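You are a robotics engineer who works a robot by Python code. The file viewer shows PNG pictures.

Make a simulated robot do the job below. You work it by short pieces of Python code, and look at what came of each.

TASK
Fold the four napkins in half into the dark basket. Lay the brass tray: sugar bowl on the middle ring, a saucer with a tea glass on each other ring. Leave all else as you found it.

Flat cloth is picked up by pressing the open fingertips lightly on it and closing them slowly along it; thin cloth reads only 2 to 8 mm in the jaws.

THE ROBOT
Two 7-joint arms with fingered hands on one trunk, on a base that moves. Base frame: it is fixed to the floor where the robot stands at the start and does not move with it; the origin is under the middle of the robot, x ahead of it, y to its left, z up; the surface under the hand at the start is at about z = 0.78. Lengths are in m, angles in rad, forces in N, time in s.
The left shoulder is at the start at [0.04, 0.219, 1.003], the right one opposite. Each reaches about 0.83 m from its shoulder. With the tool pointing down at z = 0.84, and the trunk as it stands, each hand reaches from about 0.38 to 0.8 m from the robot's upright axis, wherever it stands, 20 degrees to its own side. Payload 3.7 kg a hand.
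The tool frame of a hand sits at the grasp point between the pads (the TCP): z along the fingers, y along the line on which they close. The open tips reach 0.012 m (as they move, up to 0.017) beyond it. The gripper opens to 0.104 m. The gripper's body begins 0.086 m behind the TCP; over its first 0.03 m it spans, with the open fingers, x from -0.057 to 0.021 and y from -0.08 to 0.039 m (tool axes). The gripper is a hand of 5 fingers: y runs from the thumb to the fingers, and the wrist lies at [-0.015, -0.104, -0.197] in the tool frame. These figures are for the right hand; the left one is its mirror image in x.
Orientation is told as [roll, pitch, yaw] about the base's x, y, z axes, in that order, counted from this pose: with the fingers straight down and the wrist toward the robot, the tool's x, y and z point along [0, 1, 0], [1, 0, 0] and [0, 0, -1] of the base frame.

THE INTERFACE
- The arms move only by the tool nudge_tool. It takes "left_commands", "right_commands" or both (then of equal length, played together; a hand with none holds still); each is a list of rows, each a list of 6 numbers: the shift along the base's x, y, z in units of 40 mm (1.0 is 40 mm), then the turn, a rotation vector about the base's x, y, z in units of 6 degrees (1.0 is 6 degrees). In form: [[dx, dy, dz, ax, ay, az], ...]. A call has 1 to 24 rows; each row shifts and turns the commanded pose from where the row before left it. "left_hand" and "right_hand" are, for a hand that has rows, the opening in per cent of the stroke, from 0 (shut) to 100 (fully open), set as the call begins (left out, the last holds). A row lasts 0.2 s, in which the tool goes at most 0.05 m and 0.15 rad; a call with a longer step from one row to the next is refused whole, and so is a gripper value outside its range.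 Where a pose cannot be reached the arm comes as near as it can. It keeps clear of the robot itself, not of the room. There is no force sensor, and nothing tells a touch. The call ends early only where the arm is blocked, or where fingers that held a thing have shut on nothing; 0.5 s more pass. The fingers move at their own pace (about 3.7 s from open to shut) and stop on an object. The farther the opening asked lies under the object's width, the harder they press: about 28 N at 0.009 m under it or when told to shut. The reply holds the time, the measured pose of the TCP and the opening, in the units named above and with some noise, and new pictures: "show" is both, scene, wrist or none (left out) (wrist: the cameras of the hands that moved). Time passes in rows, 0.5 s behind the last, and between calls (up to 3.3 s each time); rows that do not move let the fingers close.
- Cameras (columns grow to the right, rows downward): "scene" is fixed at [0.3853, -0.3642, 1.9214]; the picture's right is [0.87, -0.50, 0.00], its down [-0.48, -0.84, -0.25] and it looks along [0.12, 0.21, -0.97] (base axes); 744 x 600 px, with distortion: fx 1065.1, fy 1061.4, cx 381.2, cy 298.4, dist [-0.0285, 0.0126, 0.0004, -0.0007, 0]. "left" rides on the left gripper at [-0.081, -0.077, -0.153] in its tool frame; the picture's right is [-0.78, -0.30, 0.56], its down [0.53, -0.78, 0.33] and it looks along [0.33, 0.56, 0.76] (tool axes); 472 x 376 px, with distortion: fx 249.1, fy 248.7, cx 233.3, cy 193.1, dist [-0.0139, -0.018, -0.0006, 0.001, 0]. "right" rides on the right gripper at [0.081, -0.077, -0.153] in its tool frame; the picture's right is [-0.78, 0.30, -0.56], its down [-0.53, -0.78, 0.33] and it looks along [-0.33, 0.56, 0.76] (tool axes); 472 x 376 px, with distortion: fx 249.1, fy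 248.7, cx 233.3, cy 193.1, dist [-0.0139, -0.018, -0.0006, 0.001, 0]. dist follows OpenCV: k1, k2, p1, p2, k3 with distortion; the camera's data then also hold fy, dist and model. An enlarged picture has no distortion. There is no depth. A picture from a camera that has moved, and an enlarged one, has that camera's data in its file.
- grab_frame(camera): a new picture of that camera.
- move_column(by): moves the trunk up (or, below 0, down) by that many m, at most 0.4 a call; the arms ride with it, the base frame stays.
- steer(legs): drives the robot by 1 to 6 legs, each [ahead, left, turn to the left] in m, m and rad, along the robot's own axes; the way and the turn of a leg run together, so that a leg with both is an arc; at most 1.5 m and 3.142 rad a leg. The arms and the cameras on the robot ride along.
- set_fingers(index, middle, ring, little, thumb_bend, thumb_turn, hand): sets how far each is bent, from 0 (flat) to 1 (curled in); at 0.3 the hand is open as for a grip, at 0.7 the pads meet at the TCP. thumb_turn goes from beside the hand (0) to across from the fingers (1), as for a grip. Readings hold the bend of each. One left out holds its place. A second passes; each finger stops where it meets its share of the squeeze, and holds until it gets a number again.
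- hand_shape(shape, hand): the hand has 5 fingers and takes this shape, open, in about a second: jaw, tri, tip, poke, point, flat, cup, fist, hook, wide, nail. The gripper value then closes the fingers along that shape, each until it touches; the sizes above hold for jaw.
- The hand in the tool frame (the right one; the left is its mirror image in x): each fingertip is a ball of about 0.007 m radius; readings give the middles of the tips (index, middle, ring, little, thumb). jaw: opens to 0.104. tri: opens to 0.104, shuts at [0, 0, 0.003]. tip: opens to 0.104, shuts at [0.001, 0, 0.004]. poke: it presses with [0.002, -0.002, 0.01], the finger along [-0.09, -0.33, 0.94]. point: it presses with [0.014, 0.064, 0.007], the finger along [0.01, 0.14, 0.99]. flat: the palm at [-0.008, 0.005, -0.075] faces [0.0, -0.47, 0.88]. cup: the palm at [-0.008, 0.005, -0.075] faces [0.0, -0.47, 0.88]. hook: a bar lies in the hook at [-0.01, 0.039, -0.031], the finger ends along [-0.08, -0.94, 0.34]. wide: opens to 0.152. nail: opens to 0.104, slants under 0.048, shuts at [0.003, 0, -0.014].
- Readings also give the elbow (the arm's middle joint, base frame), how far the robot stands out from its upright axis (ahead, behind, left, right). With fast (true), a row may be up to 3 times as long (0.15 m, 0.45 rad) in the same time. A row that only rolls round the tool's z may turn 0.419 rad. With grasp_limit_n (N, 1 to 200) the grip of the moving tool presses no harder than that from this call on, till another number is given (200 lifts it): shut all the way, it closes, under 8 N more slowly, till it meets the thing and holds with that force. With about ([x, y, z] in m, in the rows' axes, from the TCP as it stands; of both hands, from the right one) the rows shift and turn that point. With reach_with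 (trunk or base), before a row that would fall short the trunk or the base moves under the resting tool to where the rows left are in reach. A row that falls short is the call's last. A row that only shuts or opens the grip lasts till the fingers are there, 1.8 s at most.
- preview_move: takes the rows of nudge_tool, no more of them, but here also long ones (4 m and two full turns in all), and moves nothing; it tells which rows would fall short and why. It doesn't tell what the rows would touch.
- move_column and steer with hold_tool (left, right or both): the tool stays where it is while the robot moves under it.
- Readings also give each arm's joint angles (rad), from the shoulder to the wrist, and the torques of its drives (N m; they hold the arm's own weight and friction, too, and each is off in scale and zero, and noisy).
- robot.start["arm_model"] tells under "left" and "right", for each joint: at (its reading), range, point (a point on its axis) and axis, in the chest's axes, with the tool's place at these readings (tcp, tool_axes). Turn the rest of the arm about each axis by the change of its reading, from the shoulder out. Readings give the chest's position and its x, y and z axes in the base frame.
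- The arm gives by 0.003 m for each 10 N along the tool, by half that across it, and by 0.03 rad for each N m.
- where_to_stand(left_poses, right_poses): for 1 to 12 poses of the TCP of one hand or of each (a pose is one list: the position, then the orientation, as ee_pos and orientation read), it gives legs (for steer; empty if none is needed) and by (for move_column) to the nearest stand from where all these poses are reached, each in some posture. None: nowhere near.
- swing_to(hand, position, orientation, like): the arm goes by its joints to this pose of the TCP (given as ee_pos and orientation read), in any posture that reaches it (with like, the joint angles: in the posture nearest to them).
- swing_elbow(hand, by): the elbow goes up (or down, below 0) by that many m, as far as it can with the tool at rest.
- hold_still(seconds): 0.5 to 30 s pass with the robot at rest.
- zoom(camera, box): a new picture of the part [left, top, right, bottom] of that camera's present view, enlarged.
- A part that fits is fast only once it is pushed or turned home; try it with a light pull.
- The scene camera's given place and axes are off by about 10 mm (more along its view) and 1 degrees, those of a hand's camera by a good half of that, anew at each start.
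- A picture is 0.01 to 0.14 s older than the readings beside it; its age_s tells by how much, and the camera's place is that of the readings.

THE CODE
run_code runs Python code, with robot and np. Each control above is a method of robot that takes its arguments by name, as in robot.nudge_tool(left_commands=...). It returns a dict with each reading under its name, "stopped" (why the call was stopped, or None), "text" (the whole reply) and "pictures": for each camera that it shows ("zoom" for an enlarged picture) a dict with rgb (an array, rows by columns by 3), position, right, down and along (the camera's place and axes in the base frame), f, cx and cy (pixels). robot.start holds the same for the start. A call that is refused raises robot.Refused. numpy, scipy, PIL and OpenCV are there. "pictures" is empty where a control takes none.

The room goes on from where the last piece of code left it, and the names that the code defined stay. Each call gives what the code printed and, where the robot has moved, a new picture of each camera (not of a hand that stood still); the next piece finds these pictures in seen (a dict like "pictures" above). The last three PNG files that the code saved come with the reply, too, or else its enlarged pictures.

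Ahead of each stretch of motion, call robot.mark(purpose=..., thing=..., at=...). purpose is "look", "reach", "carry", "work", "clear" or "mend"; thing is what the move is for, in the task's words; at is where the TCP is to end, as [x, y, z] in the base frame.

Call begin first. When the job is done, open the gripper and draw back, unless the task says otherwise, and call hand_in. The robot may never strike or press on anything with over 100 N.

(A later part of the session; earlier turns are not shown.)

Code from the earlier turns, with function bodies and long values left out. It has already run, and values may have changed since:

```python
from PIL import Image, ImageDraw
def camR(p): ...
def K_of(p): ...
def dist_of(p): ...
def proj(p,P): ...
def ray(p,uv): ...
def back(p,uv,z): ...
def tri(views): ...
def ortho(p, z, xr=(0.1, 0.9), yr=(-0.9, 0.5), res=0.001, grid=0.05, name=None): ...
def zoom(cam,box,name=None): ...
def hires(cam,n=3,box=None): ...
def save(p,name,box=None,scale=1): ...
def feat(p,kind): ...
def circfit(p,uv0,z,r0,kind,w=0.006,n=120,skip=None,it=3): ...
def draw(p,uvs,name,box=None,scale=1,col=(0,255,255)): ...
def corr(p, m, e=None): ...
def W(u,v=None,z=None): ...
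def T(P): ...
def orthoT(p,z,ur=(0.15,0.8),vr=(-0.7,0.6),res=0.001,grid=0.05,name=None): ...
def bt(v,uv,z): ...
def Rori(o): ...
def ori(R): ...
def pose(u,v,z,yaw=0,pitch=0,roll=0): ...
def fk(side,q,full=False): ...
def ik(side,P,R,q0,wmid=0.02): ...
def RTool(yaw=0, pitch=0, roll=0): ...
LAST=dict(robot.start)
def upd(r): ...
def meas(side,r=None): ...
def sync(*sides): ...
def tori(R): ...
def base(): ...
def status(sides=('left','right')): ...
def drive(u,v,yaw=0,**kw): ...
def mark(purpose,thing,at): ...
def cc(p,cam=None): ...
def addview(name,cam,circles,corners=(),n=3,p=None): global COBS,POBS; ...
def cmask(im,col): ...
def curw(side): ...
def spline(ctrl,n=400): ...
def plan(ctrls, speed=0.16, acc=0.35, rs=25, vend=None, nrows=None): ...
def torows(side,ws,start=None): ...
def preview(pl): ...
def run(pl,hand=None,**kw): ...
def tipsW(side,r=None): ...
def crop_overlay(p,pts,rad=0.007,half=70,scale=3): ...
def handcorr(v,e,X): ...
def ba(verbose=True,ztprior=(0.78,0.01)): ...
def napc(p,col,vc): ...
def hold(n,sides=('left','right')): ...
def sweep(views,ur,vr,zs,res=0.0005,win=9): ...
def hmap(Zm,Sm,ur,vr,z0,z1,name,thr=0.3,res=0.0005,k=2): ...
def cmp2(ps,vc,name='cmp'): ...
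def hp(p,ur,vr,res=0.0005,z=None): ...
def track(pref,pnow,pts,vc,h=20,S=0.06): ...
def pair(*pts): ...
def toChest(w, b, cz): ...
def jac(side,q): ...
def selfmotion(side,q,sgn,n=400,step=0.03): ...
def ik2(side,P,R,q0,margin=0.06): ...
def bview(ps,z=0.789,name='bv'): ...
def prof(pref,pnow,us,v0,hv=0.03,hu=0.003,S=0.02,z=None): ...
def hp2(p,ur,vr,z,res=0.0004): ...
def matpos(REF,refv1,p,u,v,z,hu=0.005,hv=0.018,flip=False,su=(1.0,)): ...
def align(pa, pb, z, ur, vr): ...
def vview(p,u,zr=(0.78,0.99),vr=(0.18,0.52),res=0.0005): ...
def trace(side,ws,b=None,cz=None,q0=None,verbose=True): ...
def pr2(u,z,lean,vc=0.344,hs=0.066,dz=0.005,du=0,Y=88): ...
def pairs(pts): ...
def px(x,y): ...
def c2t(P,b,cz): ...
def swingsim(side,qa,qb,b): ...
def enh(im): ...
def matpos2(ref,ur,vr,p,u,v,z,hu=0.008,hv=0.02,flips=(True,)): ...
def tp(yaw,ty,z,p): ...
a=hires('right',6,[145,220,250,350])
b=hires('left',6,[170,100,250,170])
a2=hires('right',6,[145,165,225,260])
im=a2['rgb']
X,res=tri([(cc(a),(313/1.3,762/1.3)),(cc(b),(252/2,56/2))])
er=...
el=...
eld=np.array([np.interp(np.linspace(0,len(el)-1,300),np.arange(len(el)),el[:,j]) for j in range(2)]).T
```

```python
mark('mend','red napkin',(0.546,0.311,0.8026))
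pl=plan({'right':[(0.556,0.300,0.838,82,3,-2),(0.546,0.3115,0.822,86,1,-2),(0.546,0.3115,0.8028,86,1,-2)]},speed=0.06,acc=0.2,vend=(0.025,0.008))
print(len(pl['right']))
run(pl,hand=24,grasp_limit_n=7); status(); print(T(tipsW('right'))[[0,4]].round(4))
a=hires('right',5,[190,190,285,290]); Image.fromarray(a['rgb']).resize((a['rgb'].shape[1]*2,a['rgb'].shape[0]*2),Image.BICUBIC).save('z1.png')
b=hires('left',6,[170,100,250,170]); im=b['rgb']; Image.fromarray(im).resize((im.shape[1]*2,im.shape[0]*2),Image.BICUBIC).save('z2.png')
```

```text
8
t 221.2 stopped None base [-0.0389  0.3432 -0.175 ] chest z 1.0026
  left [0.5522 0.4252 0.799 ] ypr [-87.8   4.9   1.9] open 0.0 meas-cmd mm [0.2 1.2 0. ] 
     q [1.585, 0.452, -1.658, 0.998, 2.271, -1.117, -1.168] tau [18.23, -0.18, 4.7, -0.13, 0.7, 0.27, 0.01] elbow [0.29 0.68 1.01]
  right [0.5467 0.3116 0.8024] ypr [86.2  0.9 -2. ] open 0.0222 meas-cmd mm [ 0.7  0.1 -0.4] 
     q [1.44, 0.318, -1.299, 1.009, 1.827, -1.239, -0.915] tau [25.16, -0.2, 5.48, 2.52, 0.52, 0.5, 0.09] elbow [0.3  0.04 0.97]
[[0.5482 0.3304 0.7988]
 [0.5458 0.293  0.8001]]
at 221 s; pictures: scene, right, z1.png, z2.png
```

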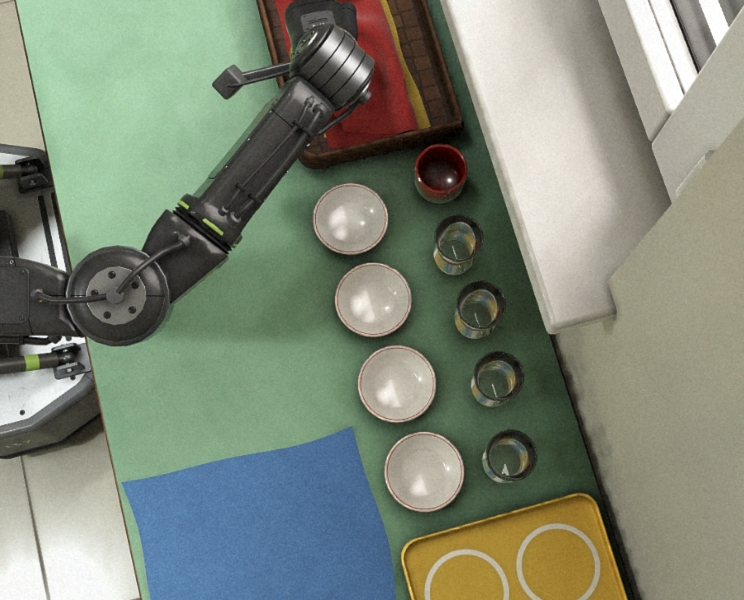

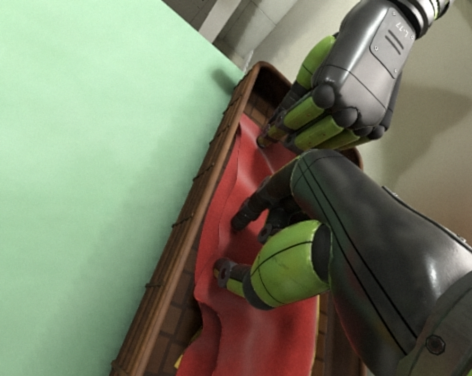

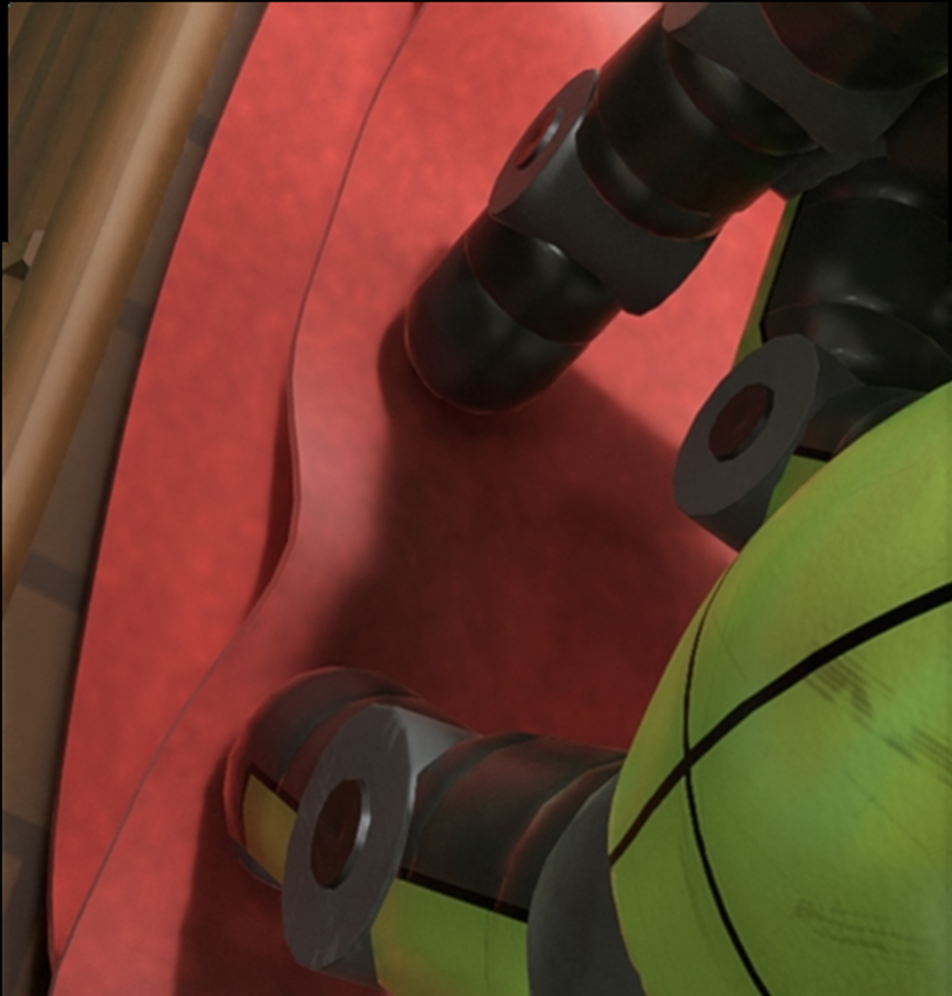

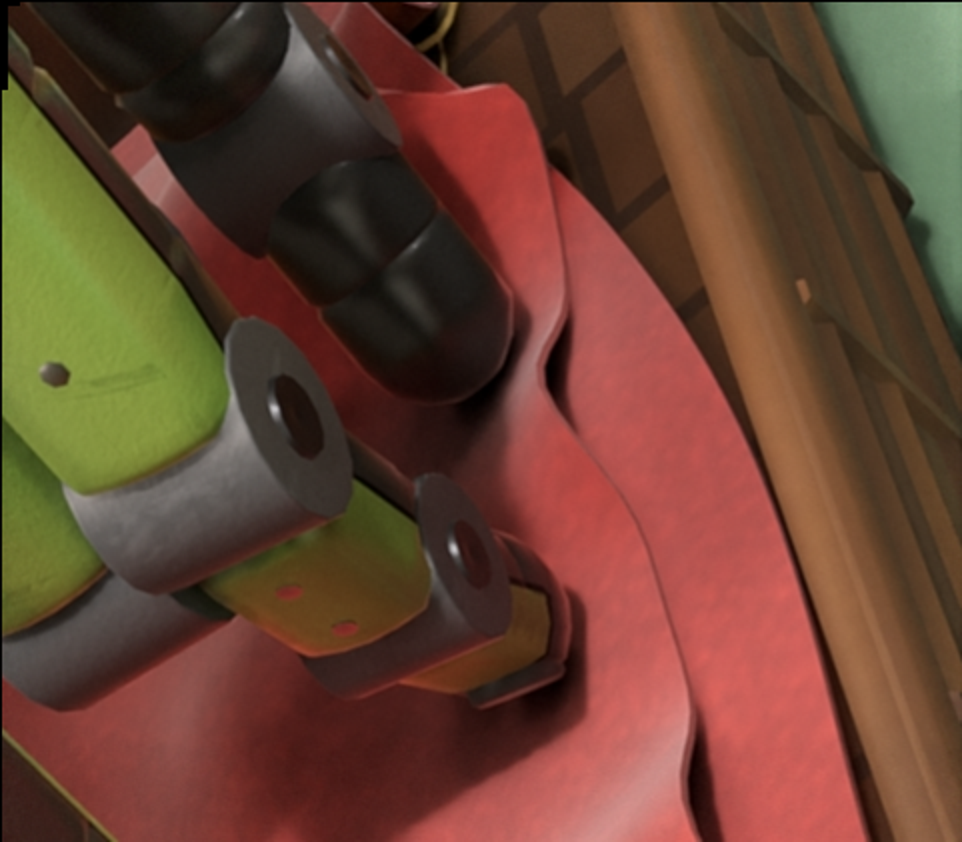

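```python
mark('mend','red napkin',(0.545,0.255,0.82))
pr=plan({'right':[(0.546,0.311,0.826,86,3,-2),(0.545,0.262,0.828,82,8,-2)]},nrows=8)['right']
plL=plan({'left':[(0.553,0.446,0.7990,-88,5,2)]},nrows=6)['left']
pl={'right':pr,'left':np.vstack([np.tile(curw('left'),(2,1)),plL])}
run(pl,hand={'right':0}); status()
pl_=hires('left',2); pr_=hires('right',2)
save(pr_,'hr'); bview([pl_,pr_],z=0.791)
```

```text
t 223.3 stopped None base [-0.0389  0.3432 -0.175 ] chest z 1.0019
  left [0.5538 0.4466 0.7987] ypr [-87.8   4.9   1.9] open 0.0 meas-cmd mm [ 0.8  0.6 -0.3] 
     q [1.595, 0.485, -1.679, 0.988, 2.304, -1.138, -1.213] tau [18.31, -0.73, 4.76, -0.21, 0.6, 0.2, 0.02] elbow [0.29 0.69 1.01]
  right [0.5453 0.2623 0.8278] ypr [81.9  7.8 -2.2] open 0.0 meas-cmd mm [ 0.3  0.3 -0.2] 
     q [1.412, 0.499, -1.225, 1.141, 1.897, -1.204, -0.906] tau [23.73, -0.27, 5.97, 1.86, 0.55, 0.52, 0.09] elbow [ 0.28 -0.01  0.96]
at 223 s; pictures: scene, right, left, hr.png, bv.png
```

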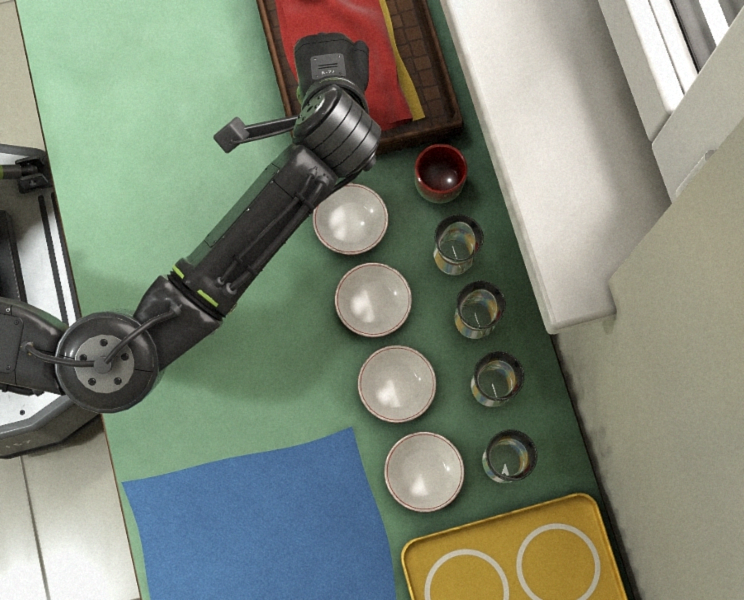

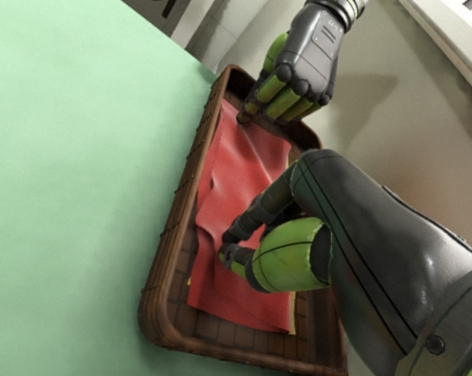

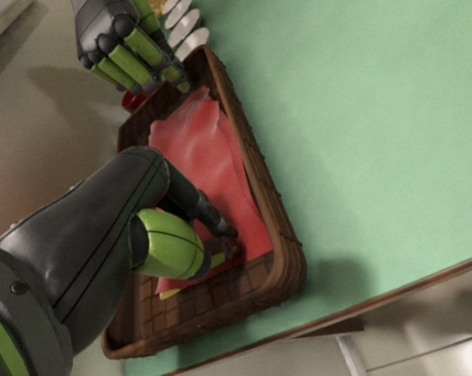

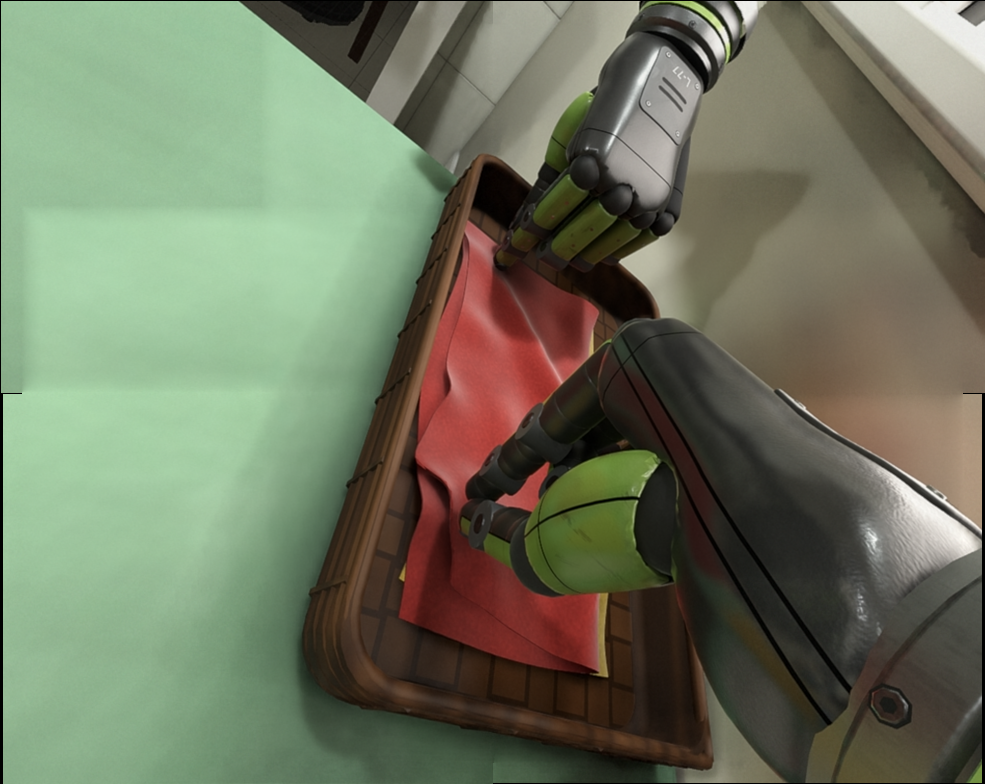

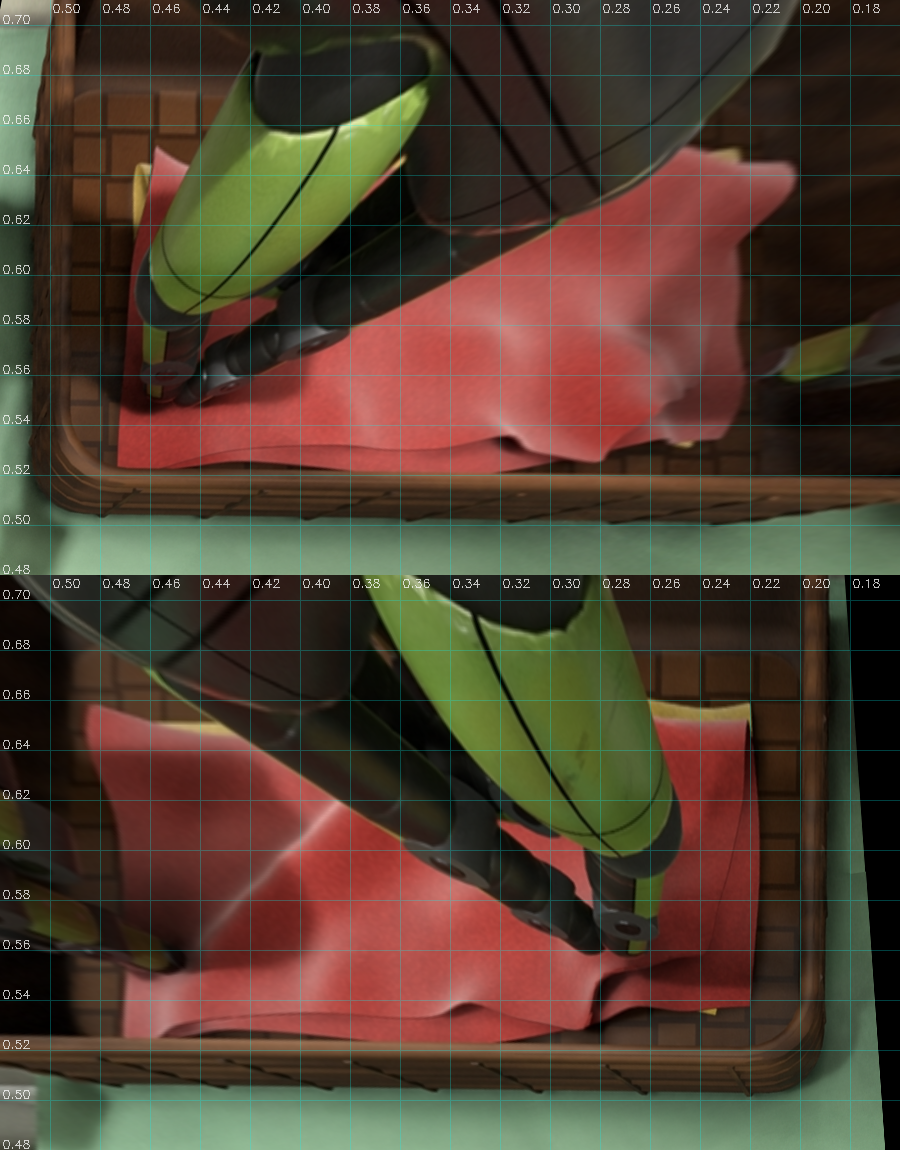

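```python
P,Rm=meas('right')
def toolpt(p,uv,x=0.0):
    d=ray(p,uv)[0]@Rm; o=(p['position']-P)@Rm; t=(x-o[0])/d[0]; return (o+t*d).round(4)
q=cc(pr_)
for nm,uv,x in [('IP disc',(481,524),0.008),('IP outer',(474,546),0.0),('prox outer end',(512,566),0.0),('ring outer',(535,590),0.0),('thenar outer',(590,595),0.0),('thenar top',(665,585),0.0),('idx DIP',(492,462),0.008),('idx PIP',(530,425),0.008),('idx PIP outer',(535,403),0),('idx MCP outer',(612,337),0),('tip',(470,515),0)]:
    print(nm,toolpt(q,uv,x))
# basket inner rim at the right end
print(T(back(q,(480,712),0.817)[0]),T(back(q,(600,735),0.817)[0]),T(back(q,(500,700),0.7856)[0]))
```

```text
IP disc [ 0.008  -0.0176 -0.0177]
IP outer [ 0.     -0.0203 -0.0033]
prox outer end [ 0.     -0.0294 -0.0306]
ring outer [ 0.     -0.0371 -0.0449]
thenar outer [ 0.     -0.0387 -0.0663]
thenar top [ 0.     -0.0369 -0.0873]
idx DIP [ 0.008   0.009  -0.0098]
idx PIP [ 0.008   0.0199 -0.0283]
idx PIP outer [ 0.      0.0421 -0.0128]
idx MCP outer [ 0.      0.0576 -0.0519]
tip [ 0.     -0.0062  0.0083]
[0.5619 0.1935 0.817 ] [0.6222 0.1937 0.817 ] [0.596  0.2013 0.7856]
at 223 s; pictures: none, as the robot has not moved
```

```python
mark('mend','red napkin',(0.542,0.237,0.8))
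pl=plan({'right':[(0.5468,0.246,0.822,84,14,-2),(0.5468,0.2455,0.8001,84,14,-2)]},speed=0.05,acc=0.2,vend=(0.025,0.008))
w=pl['right']; e=w[-1]
w=np.vstack([w,e,e+[-0.0025,-0.004,0,0,0,0],e+[-0.005,-0.008,0,0,0,0]])
preview({'right':w}); run({'right':w}); status(); print(T(tipsW('right'))[[0,4]].round(4))
pl_=hires('left',3,[120,60,330,310]); pr_=hires('right',3,[150,90,330,376])
save(pr_,'hr'); bview([pl_,pr_],z=0.791)
```

```text
preview rows 9 : every row is in reach
right fingertips at the last pose, as now bent (base frame): [[0.585, 0.099, 0.797], [0.586, 0.076, 0.851], [0.599, 0.066, 0.857], [0.608, 0.061, 0.864], [0.582, 0.088, 0.795]]
t 225.5 stopped None base [-0.0389  0.3432 -0.175 ] chest z 1.0019
  left [0.5536 0.4465 0.7988] ypr [-87.8   4.9   1.9] open 0.0 meas-cmd mm [ 0.6  0.5 -0.2] 
     q [1.595, 0.483, -1.679, 0.986, 2.304, -1.14, -1.215] tau [18.52, -0.09, 5.05, -0.6, 0.65, 0.19, 0.02] elbow [0.29 0.69 1.01]
  right [0.5426 0.2385 0.8017] ypr [83.8 13.9 -2.2] open 0.0 meas-cmd mm [0.8 1.  1.6] 
     q [1.295, 0.56, -1.143, 1.129, 1.974, -1.196, -1.077] tau [20.02, 1.29, 4.75, 2.89, 0.26, 0.22, 0.1] elbow [ 0.27 -0.03  0.94]
[[0.5421 0.2445 0.7997]
 [0.5432 0.2337 0.7978]]
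at 225 s; pictures: scene, right, hr.png, bv.png
```

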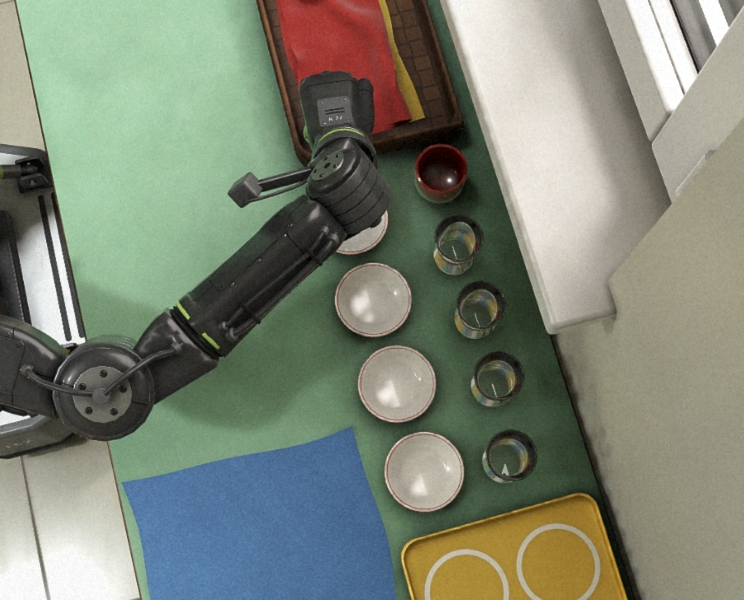

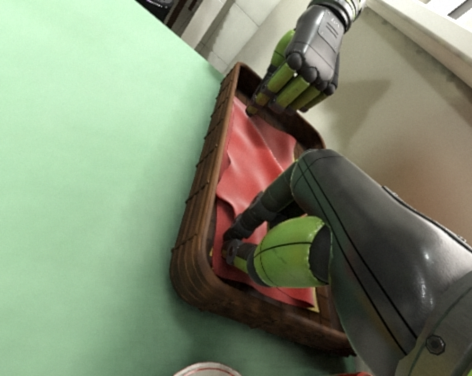

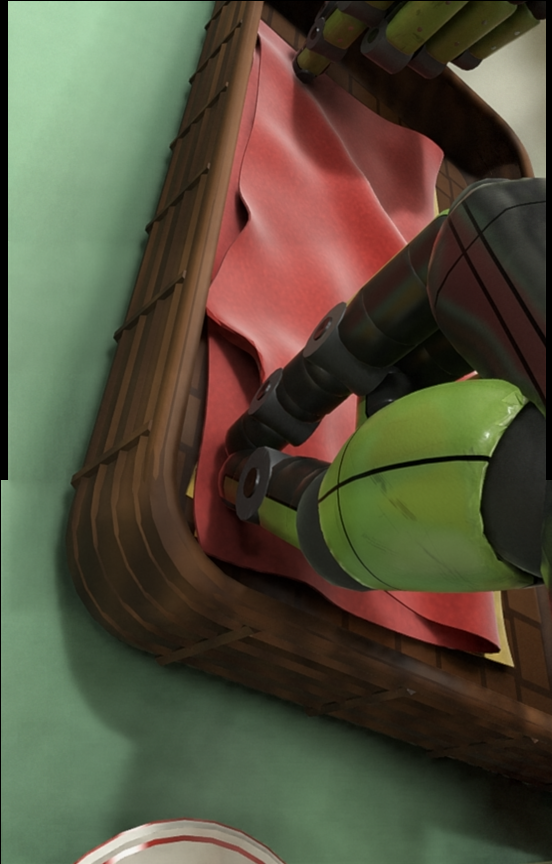

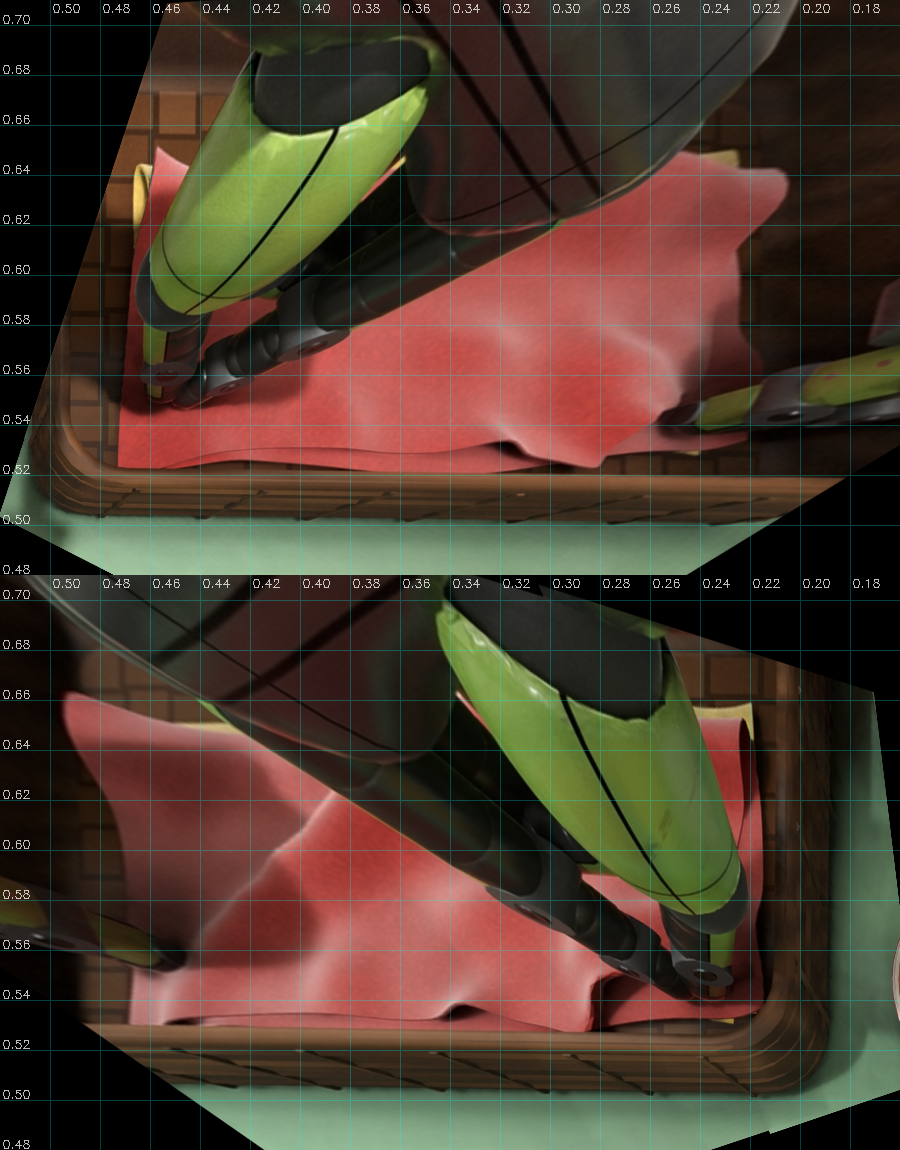

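```python
mark('mend','red napkin',(0.540,0.334,0.7995))
pl=plan({'left':[(0.553,0.446,0.826,-88,4,2),(0.545,0.39,0.83,-88,0,2),(0.540,0.334,0.826,-88,-2,2),(0.540,0.334,0.7997,-88,-2,2)]},speed=0.09,acc=0.25,vend=(0.025,0.008))
r=preview(pl)
if 'every row' in r['text']:
    run(pl,hand=37); status(); print(T(tipsW('left'))[[0,4]].round(4))
    pl_=hires('left',3,[120,90,330,330]); pr_=hires('right',3,[150,90,330,376])
    save(pr_,'hr'); save(pl_,'hl'); bview([pl_,pr_],z=0.791)
```

```text
preview rows 11 : every row is in reach
left fingertips at the last pose, as now bent (base frame): [[0.605, 0.188, 0.796], [0.614, 0.186, 0.858], [0.63, 0.186, 0.865], [0.642, 0.184, 0.871], [0.611, 0.195, 0.796]]
t 228.2 stopped None base [-0.0389  0.3432 -0.175 ] chest z 1.003
  left [0.5405 0.3338 0.7998] ypr [-88.   -1.9   2. ] open 0.0398 meas-cmd mm [ 0.5 -0.2  0.1] 
     q [1.644, 0.225, -1.735, 0.963, 2.18, -1.066, -0.956] tau [18.49, -0.05, 4.8, -0.84, 0.56, 0.32, -0.02] elbow [0.31 0.61 1.02]
  right [0.5424 0.2375 0.8011] ypr [83.9 13.9 -2.1] open 0.0 meas-cmd mm [ 0.6 -0.   1. ] 
     q [1.293, 0.56, -1.143, 1.127, 1.974, -1.196, -1.077] tau [20.93, 0.55, 4.74, 2.32, 0.29, 0.25, 0.05] elbow [ 0.27 -0.03  0.94]
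[[0.541  0.308  0.7946]
 [0.5395 0.3606 0.7972]]
at 228 s; pictures: scene, left, hr.png, hl.png, bv.png
```

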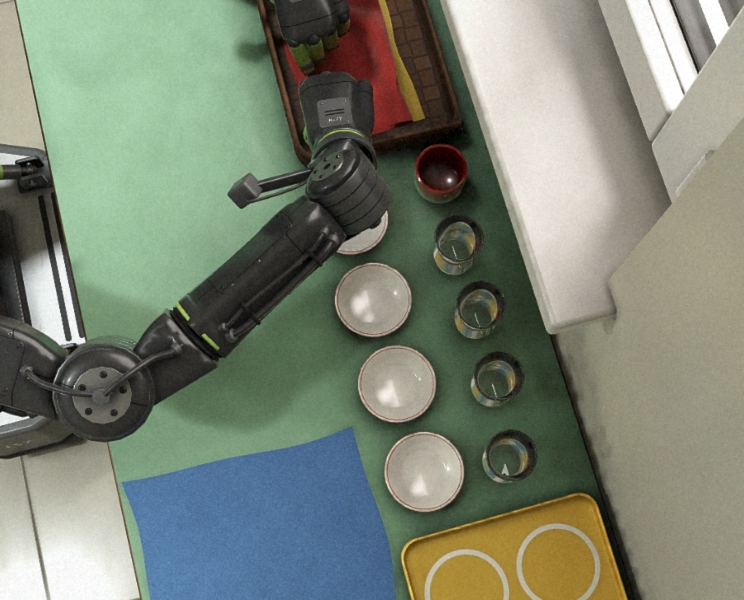

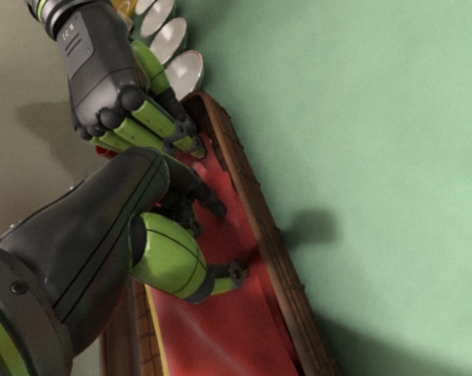

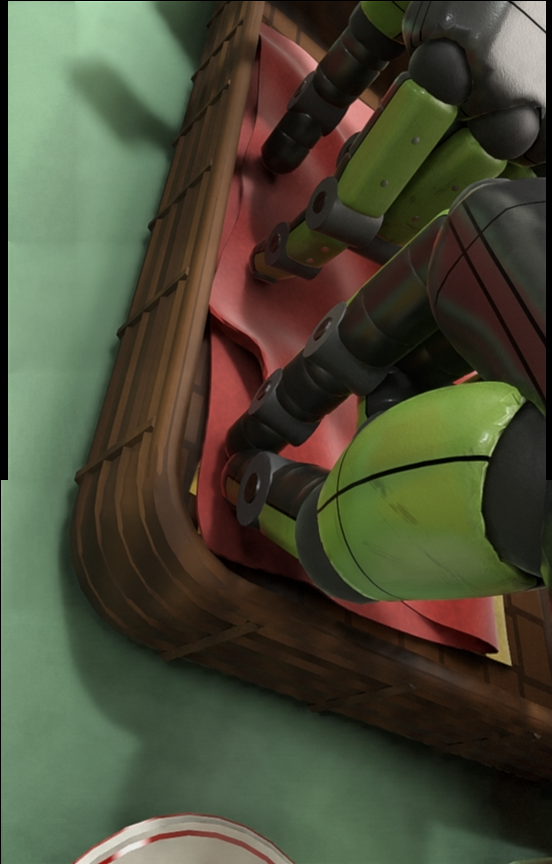

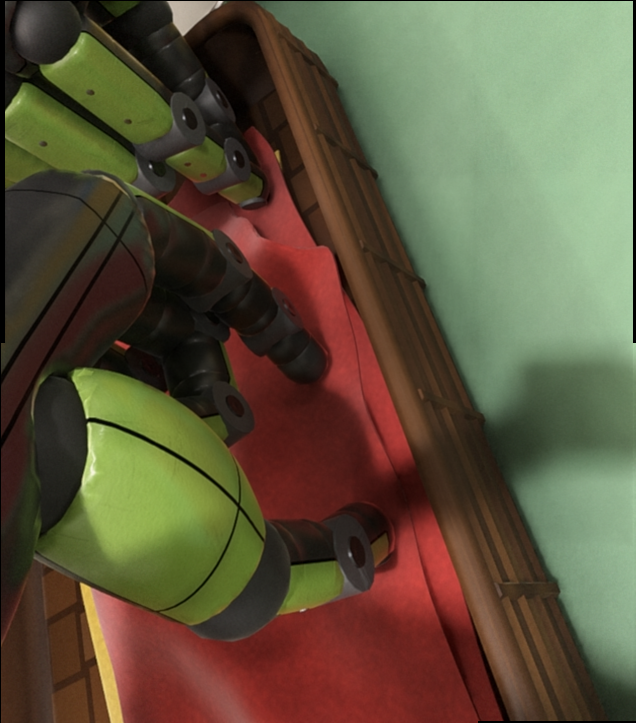

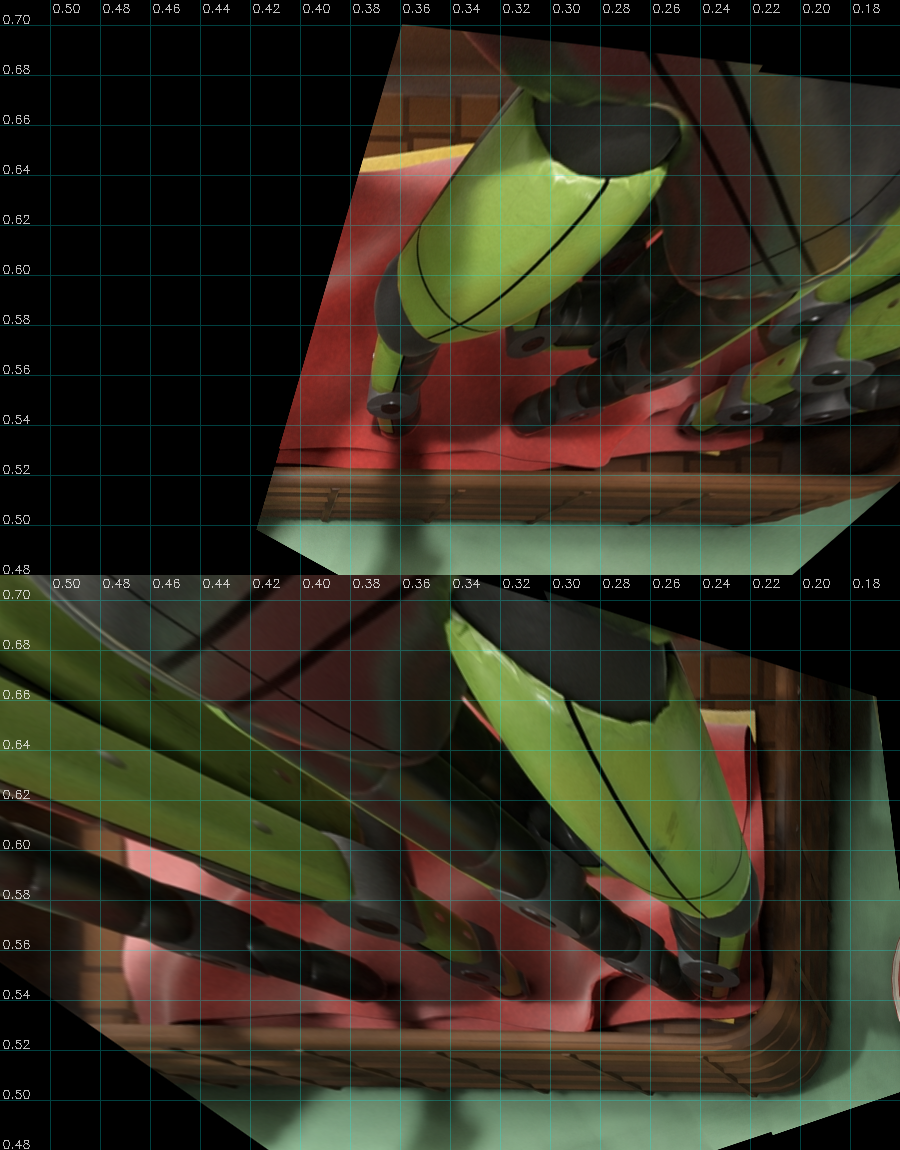

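```python
mark('mend','red napkin',(0.548,0.354,0.7995))
pl=plan({'left':[(0.548,0.354,0.7996,-88,-2,2)]},nrows=5)
run(pl); status(); print(T(tipsW('left'))[[0,4]].round(4))
pl_=hires('left',3,[120,90,330,330]); pr_=hires('right',3,[150,90,330,376])
save(pr_,'hr'); save(pl_,'hl'); bview([pl_,pr_],z=0.791)
```

```text
t 229.7 stopped None base [-0.0389  0.3432 -0.175 ] chest z 1.0025
  left [0.5485 0.3543 0.7994] ypr [-88.  -2.   2.] open 0.0372 meas-cmd mm [ 0.5  0.3 -0.2] 
     q [1.651, 0.25, -1.754, 0.937, 2.22, -1.086, -1.012] tau [19.65, -0.2, 4.69, -0.6, 0.65, 0.27, 0.04] elbow [0.31 0.62 1.02]
  right [0.5424 0.2376 0.8012] ypr [83.9 13.8 -2.1] open 0.0 meas-cmd mm [0.6 0.1 1.1] 
     q [1.293, 0.56, -1.143, 1.129, 1.974, -1.196, -1.075] tau [20.82, 0.86, 4.86, 2.29, 0.34, 0.26, 0.04] elbow [ 0.27 -0.03  0.94]
[[0.5491 0.3285 0.7942]
 [0.5476 0.381  0.7968]]
at 230 s; pictures: scene, left, hr.png, hl.png, bv.png
```

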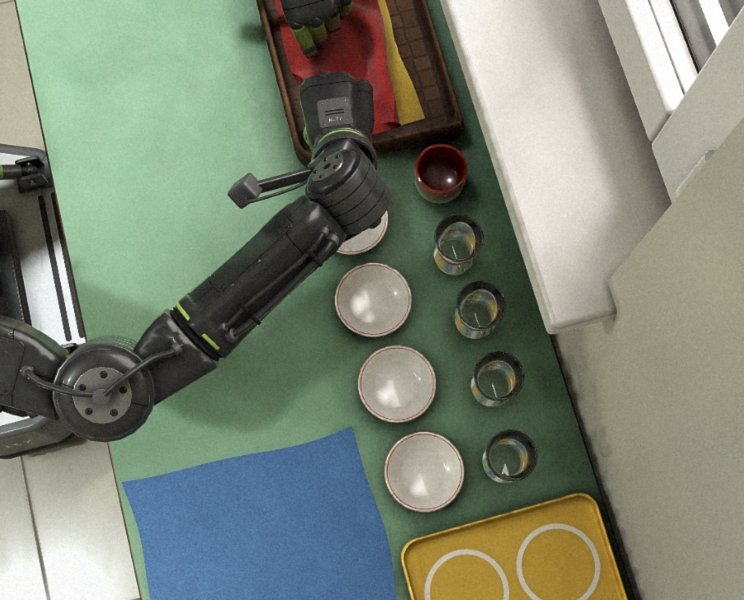

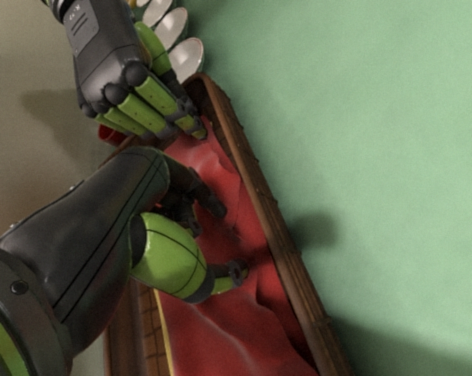

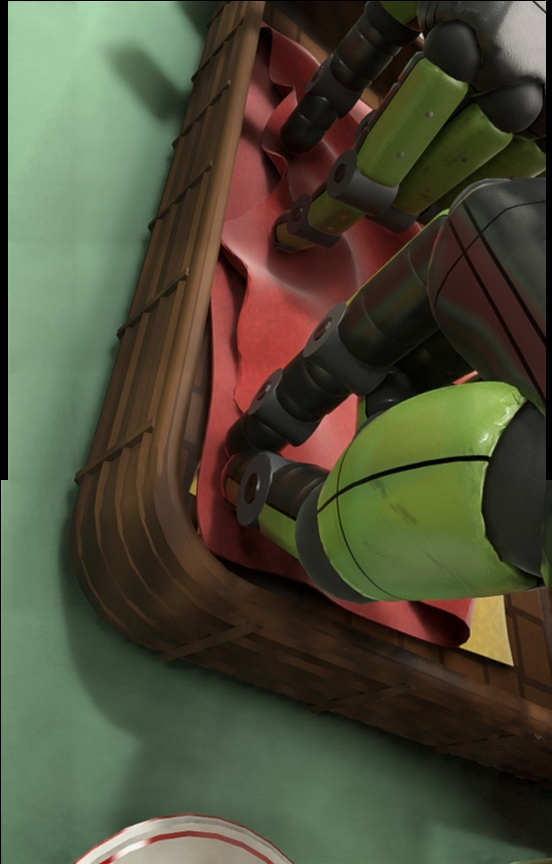

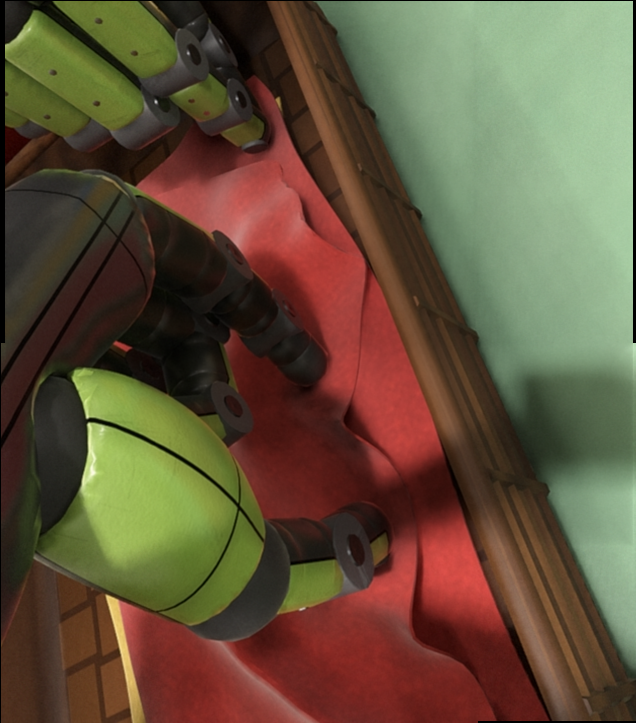

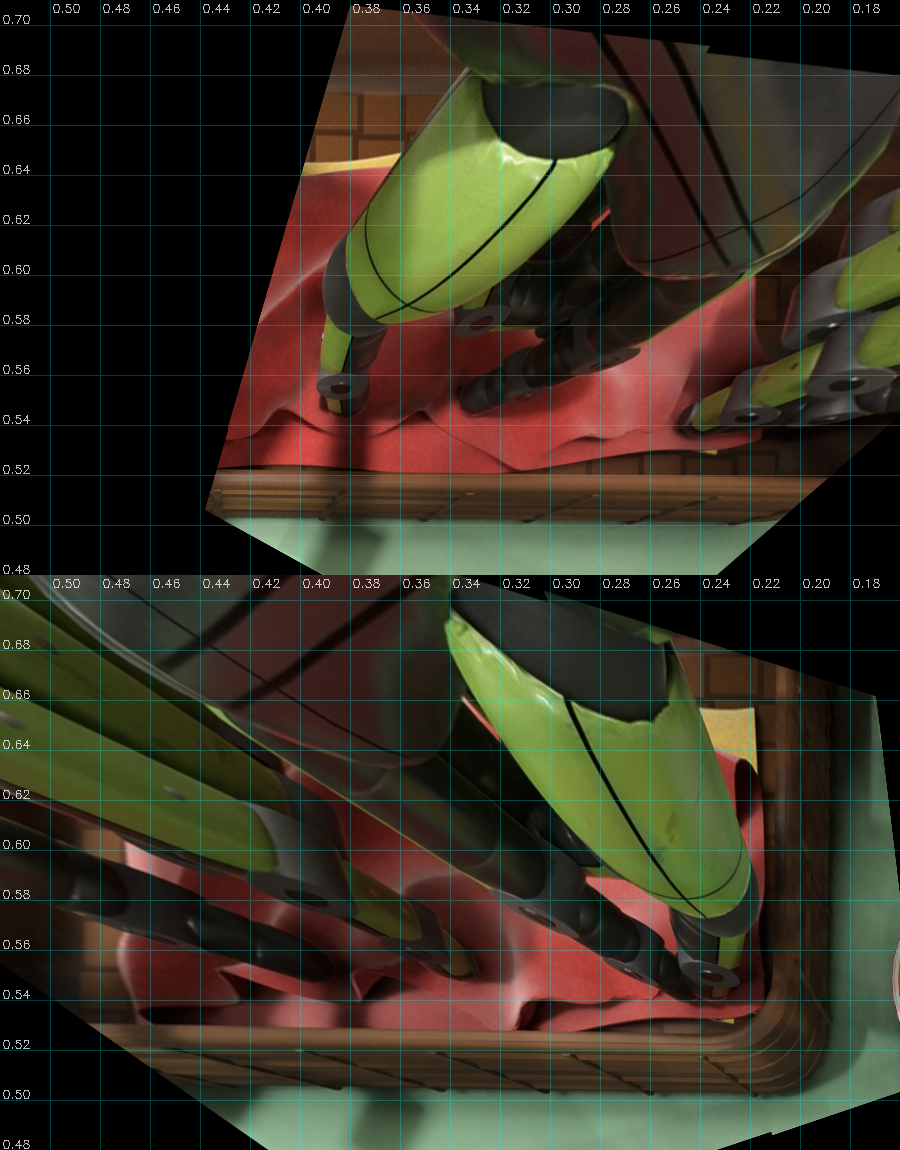

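```python
def big(p,name,k=2,g=1.3):
    im=p['rgb'].astype(float); im=(255*(im/255*g).clip(0,1)**0.85).astype(np.uint8); Image.fromarray(im).resize((int(im.shape[1]*k),int(im.shape[0]*k)),Image.BICUBIC).save(name+'.png')
a=hires('right',6,[200,150,275,255]); big(a,'z1',1.7)
b=hires('left',6,[170,125,248,187]); big(b,'z2',2.2)
c=hires('scene',6,[280,20,404,120]); big(c,'z3',1.3)
```

```text
at 230 s; pictures: z1.png, z2.png, z3.png
```

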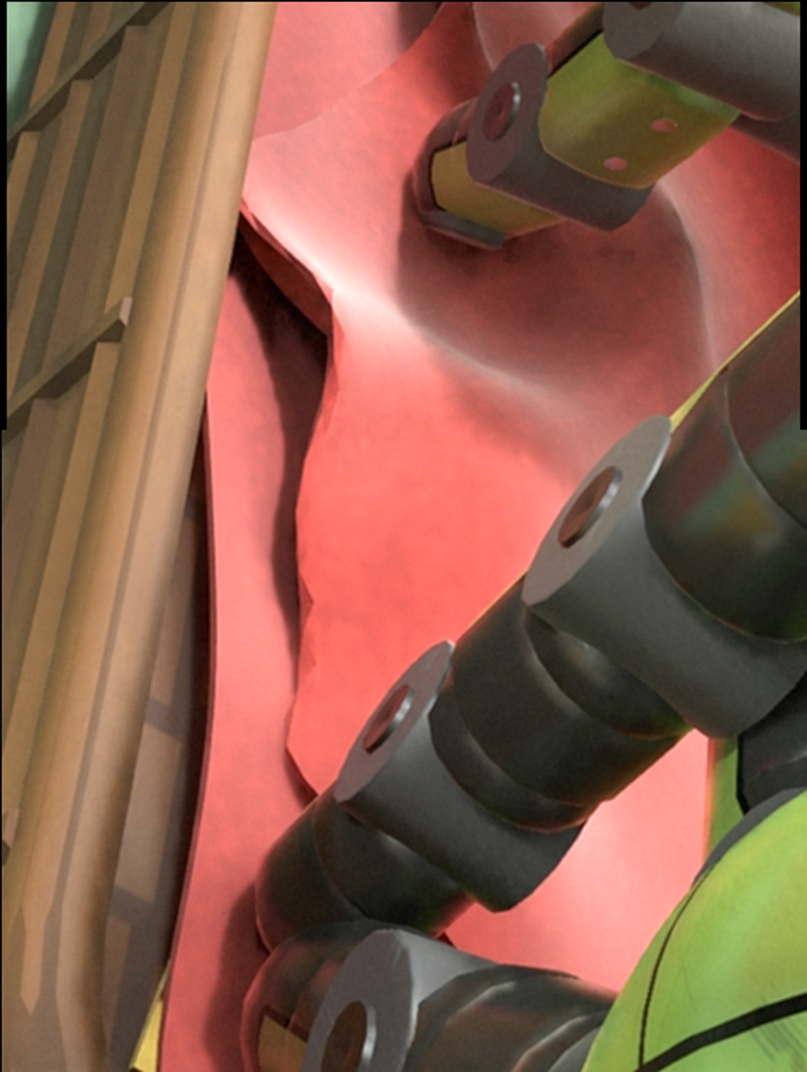

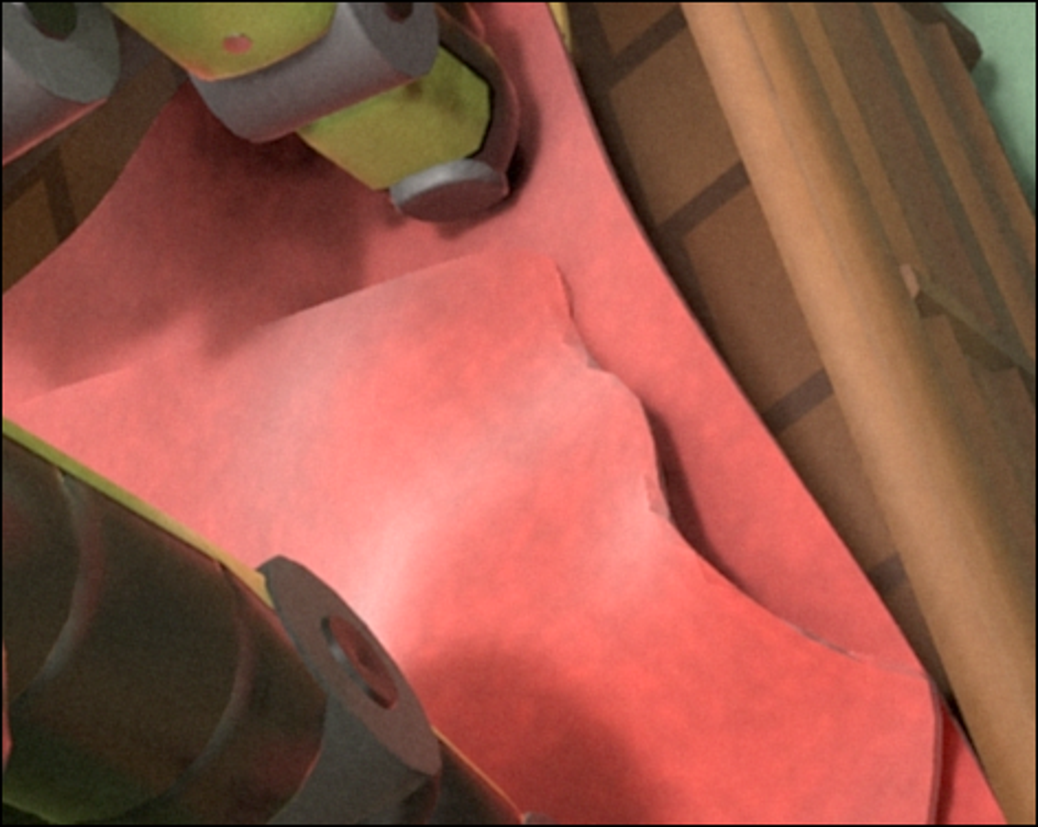

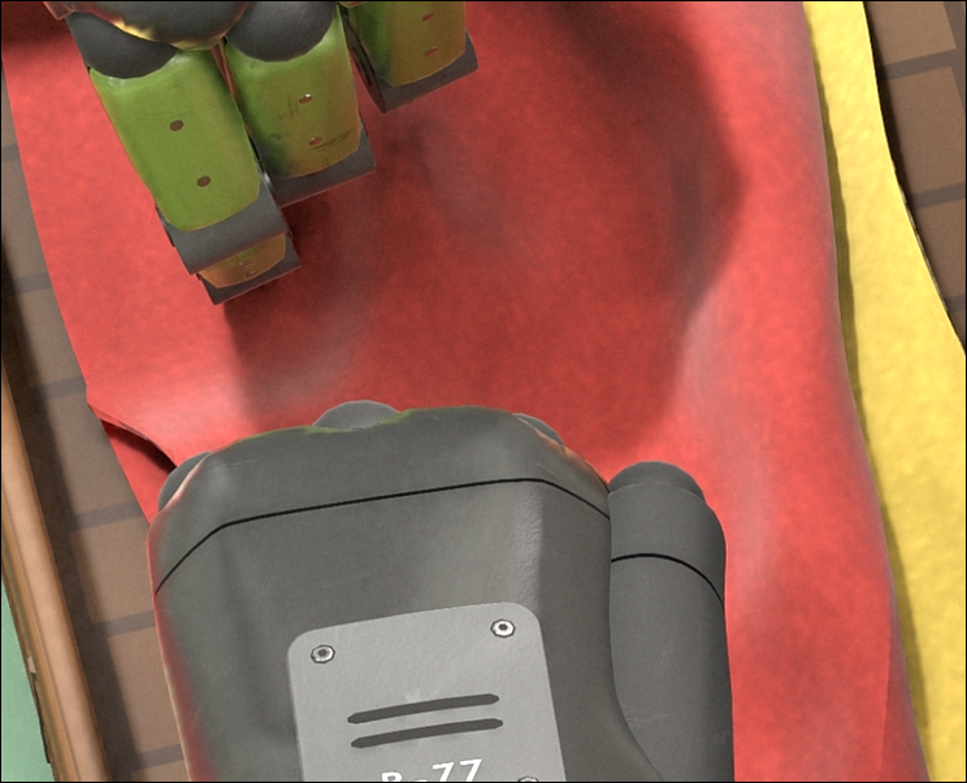

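```python
mark('mend','red napkin',(0.55,0.376,0.7995))
w0=np.array([0.548,0.354,0.7985,-88,0.3,2])
w=np.vstack([w0]+[w0+np.array([0.002,0.023,0.0003,0,0,0])*f for f in np.arange(1,10)/9])
run({'left':w[:1]}); status(('left',)); print(T(tipsW('left'))[[0,4]].round(4))
r=run({'left':w[1:]},hand=0,grasp_limit_n=7)
if r['stopped']: sync()
status(); print(T(tipsW('left'))[[0,4]].round(4), LAST['left_bend'])
pl_=hires('left',3,[120,90,330,330]); pr_=hires('right',3,[150,90,330,376])
save(pr_,'hr'); save(pl_,'hl'); b=hires('left',6,[200,200,278,270]); big(b,'z2',2)
```

```text
t 231.1 stopped None base [-0.0389  0.3432 -0.175 ] chest z 1.0025
  left [0.5489 0.3544 0.7988] ypr [-88.    0.3   2.1] open 0.0367 meas-cmd mm [0.9 0.4 0.3] 
     q [1.634, 0.271, -1.731, 0.948, 2.231, -1.07, -1.033] tau [17.37, 0.05, 4.41, -0.28, 0.58, 0.39, -0.03] elbow [0.31 0.63 1.02]
[[0.5498 0.3289 0.7943]
 [0.548  0.381  0.7952]]
t 233.3 stopped None base [-0.0389  0.3432 -0.175 ] chest z 1.0025
  left [0.5509 0.3768 0.7988] ypr [-88.1   0.3   2. ] open 0.0 meas-cmd mm [ 0.9 -0.2  0. ] 
     q [1.625, 0.316, -1.716, 0.956, 2.225, -1.094, -1.063] tau [17.62, 0.25, 3.66, -0.62, 0.2, 0.11, 0.01] elbow [0.31 0.64 1.02]
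  right [0.5422 0.2375 0.8012] ypr [83.9 13.8 -2.1] open 0.0 meas-cmd mm [0.4 0.  1.1] 
     q [1.293, 0.56, -1.143, 1.127, 1.974, -1.196, -1.077] tau [20.73, 0.61, 4.8, 2.32, 0.32, 0.25, 0.05] elbow [ 0.27 -0.03  0.94]
[[0.5501 0.3723 0.7941]
 [0.5511 0.3839 0.7951]] [0.69, 0.93, 0.95, 0.96, 0.7, 1.0]
at 233 s; pictures: scene, left, hr.png, hl.png, z2.png
```

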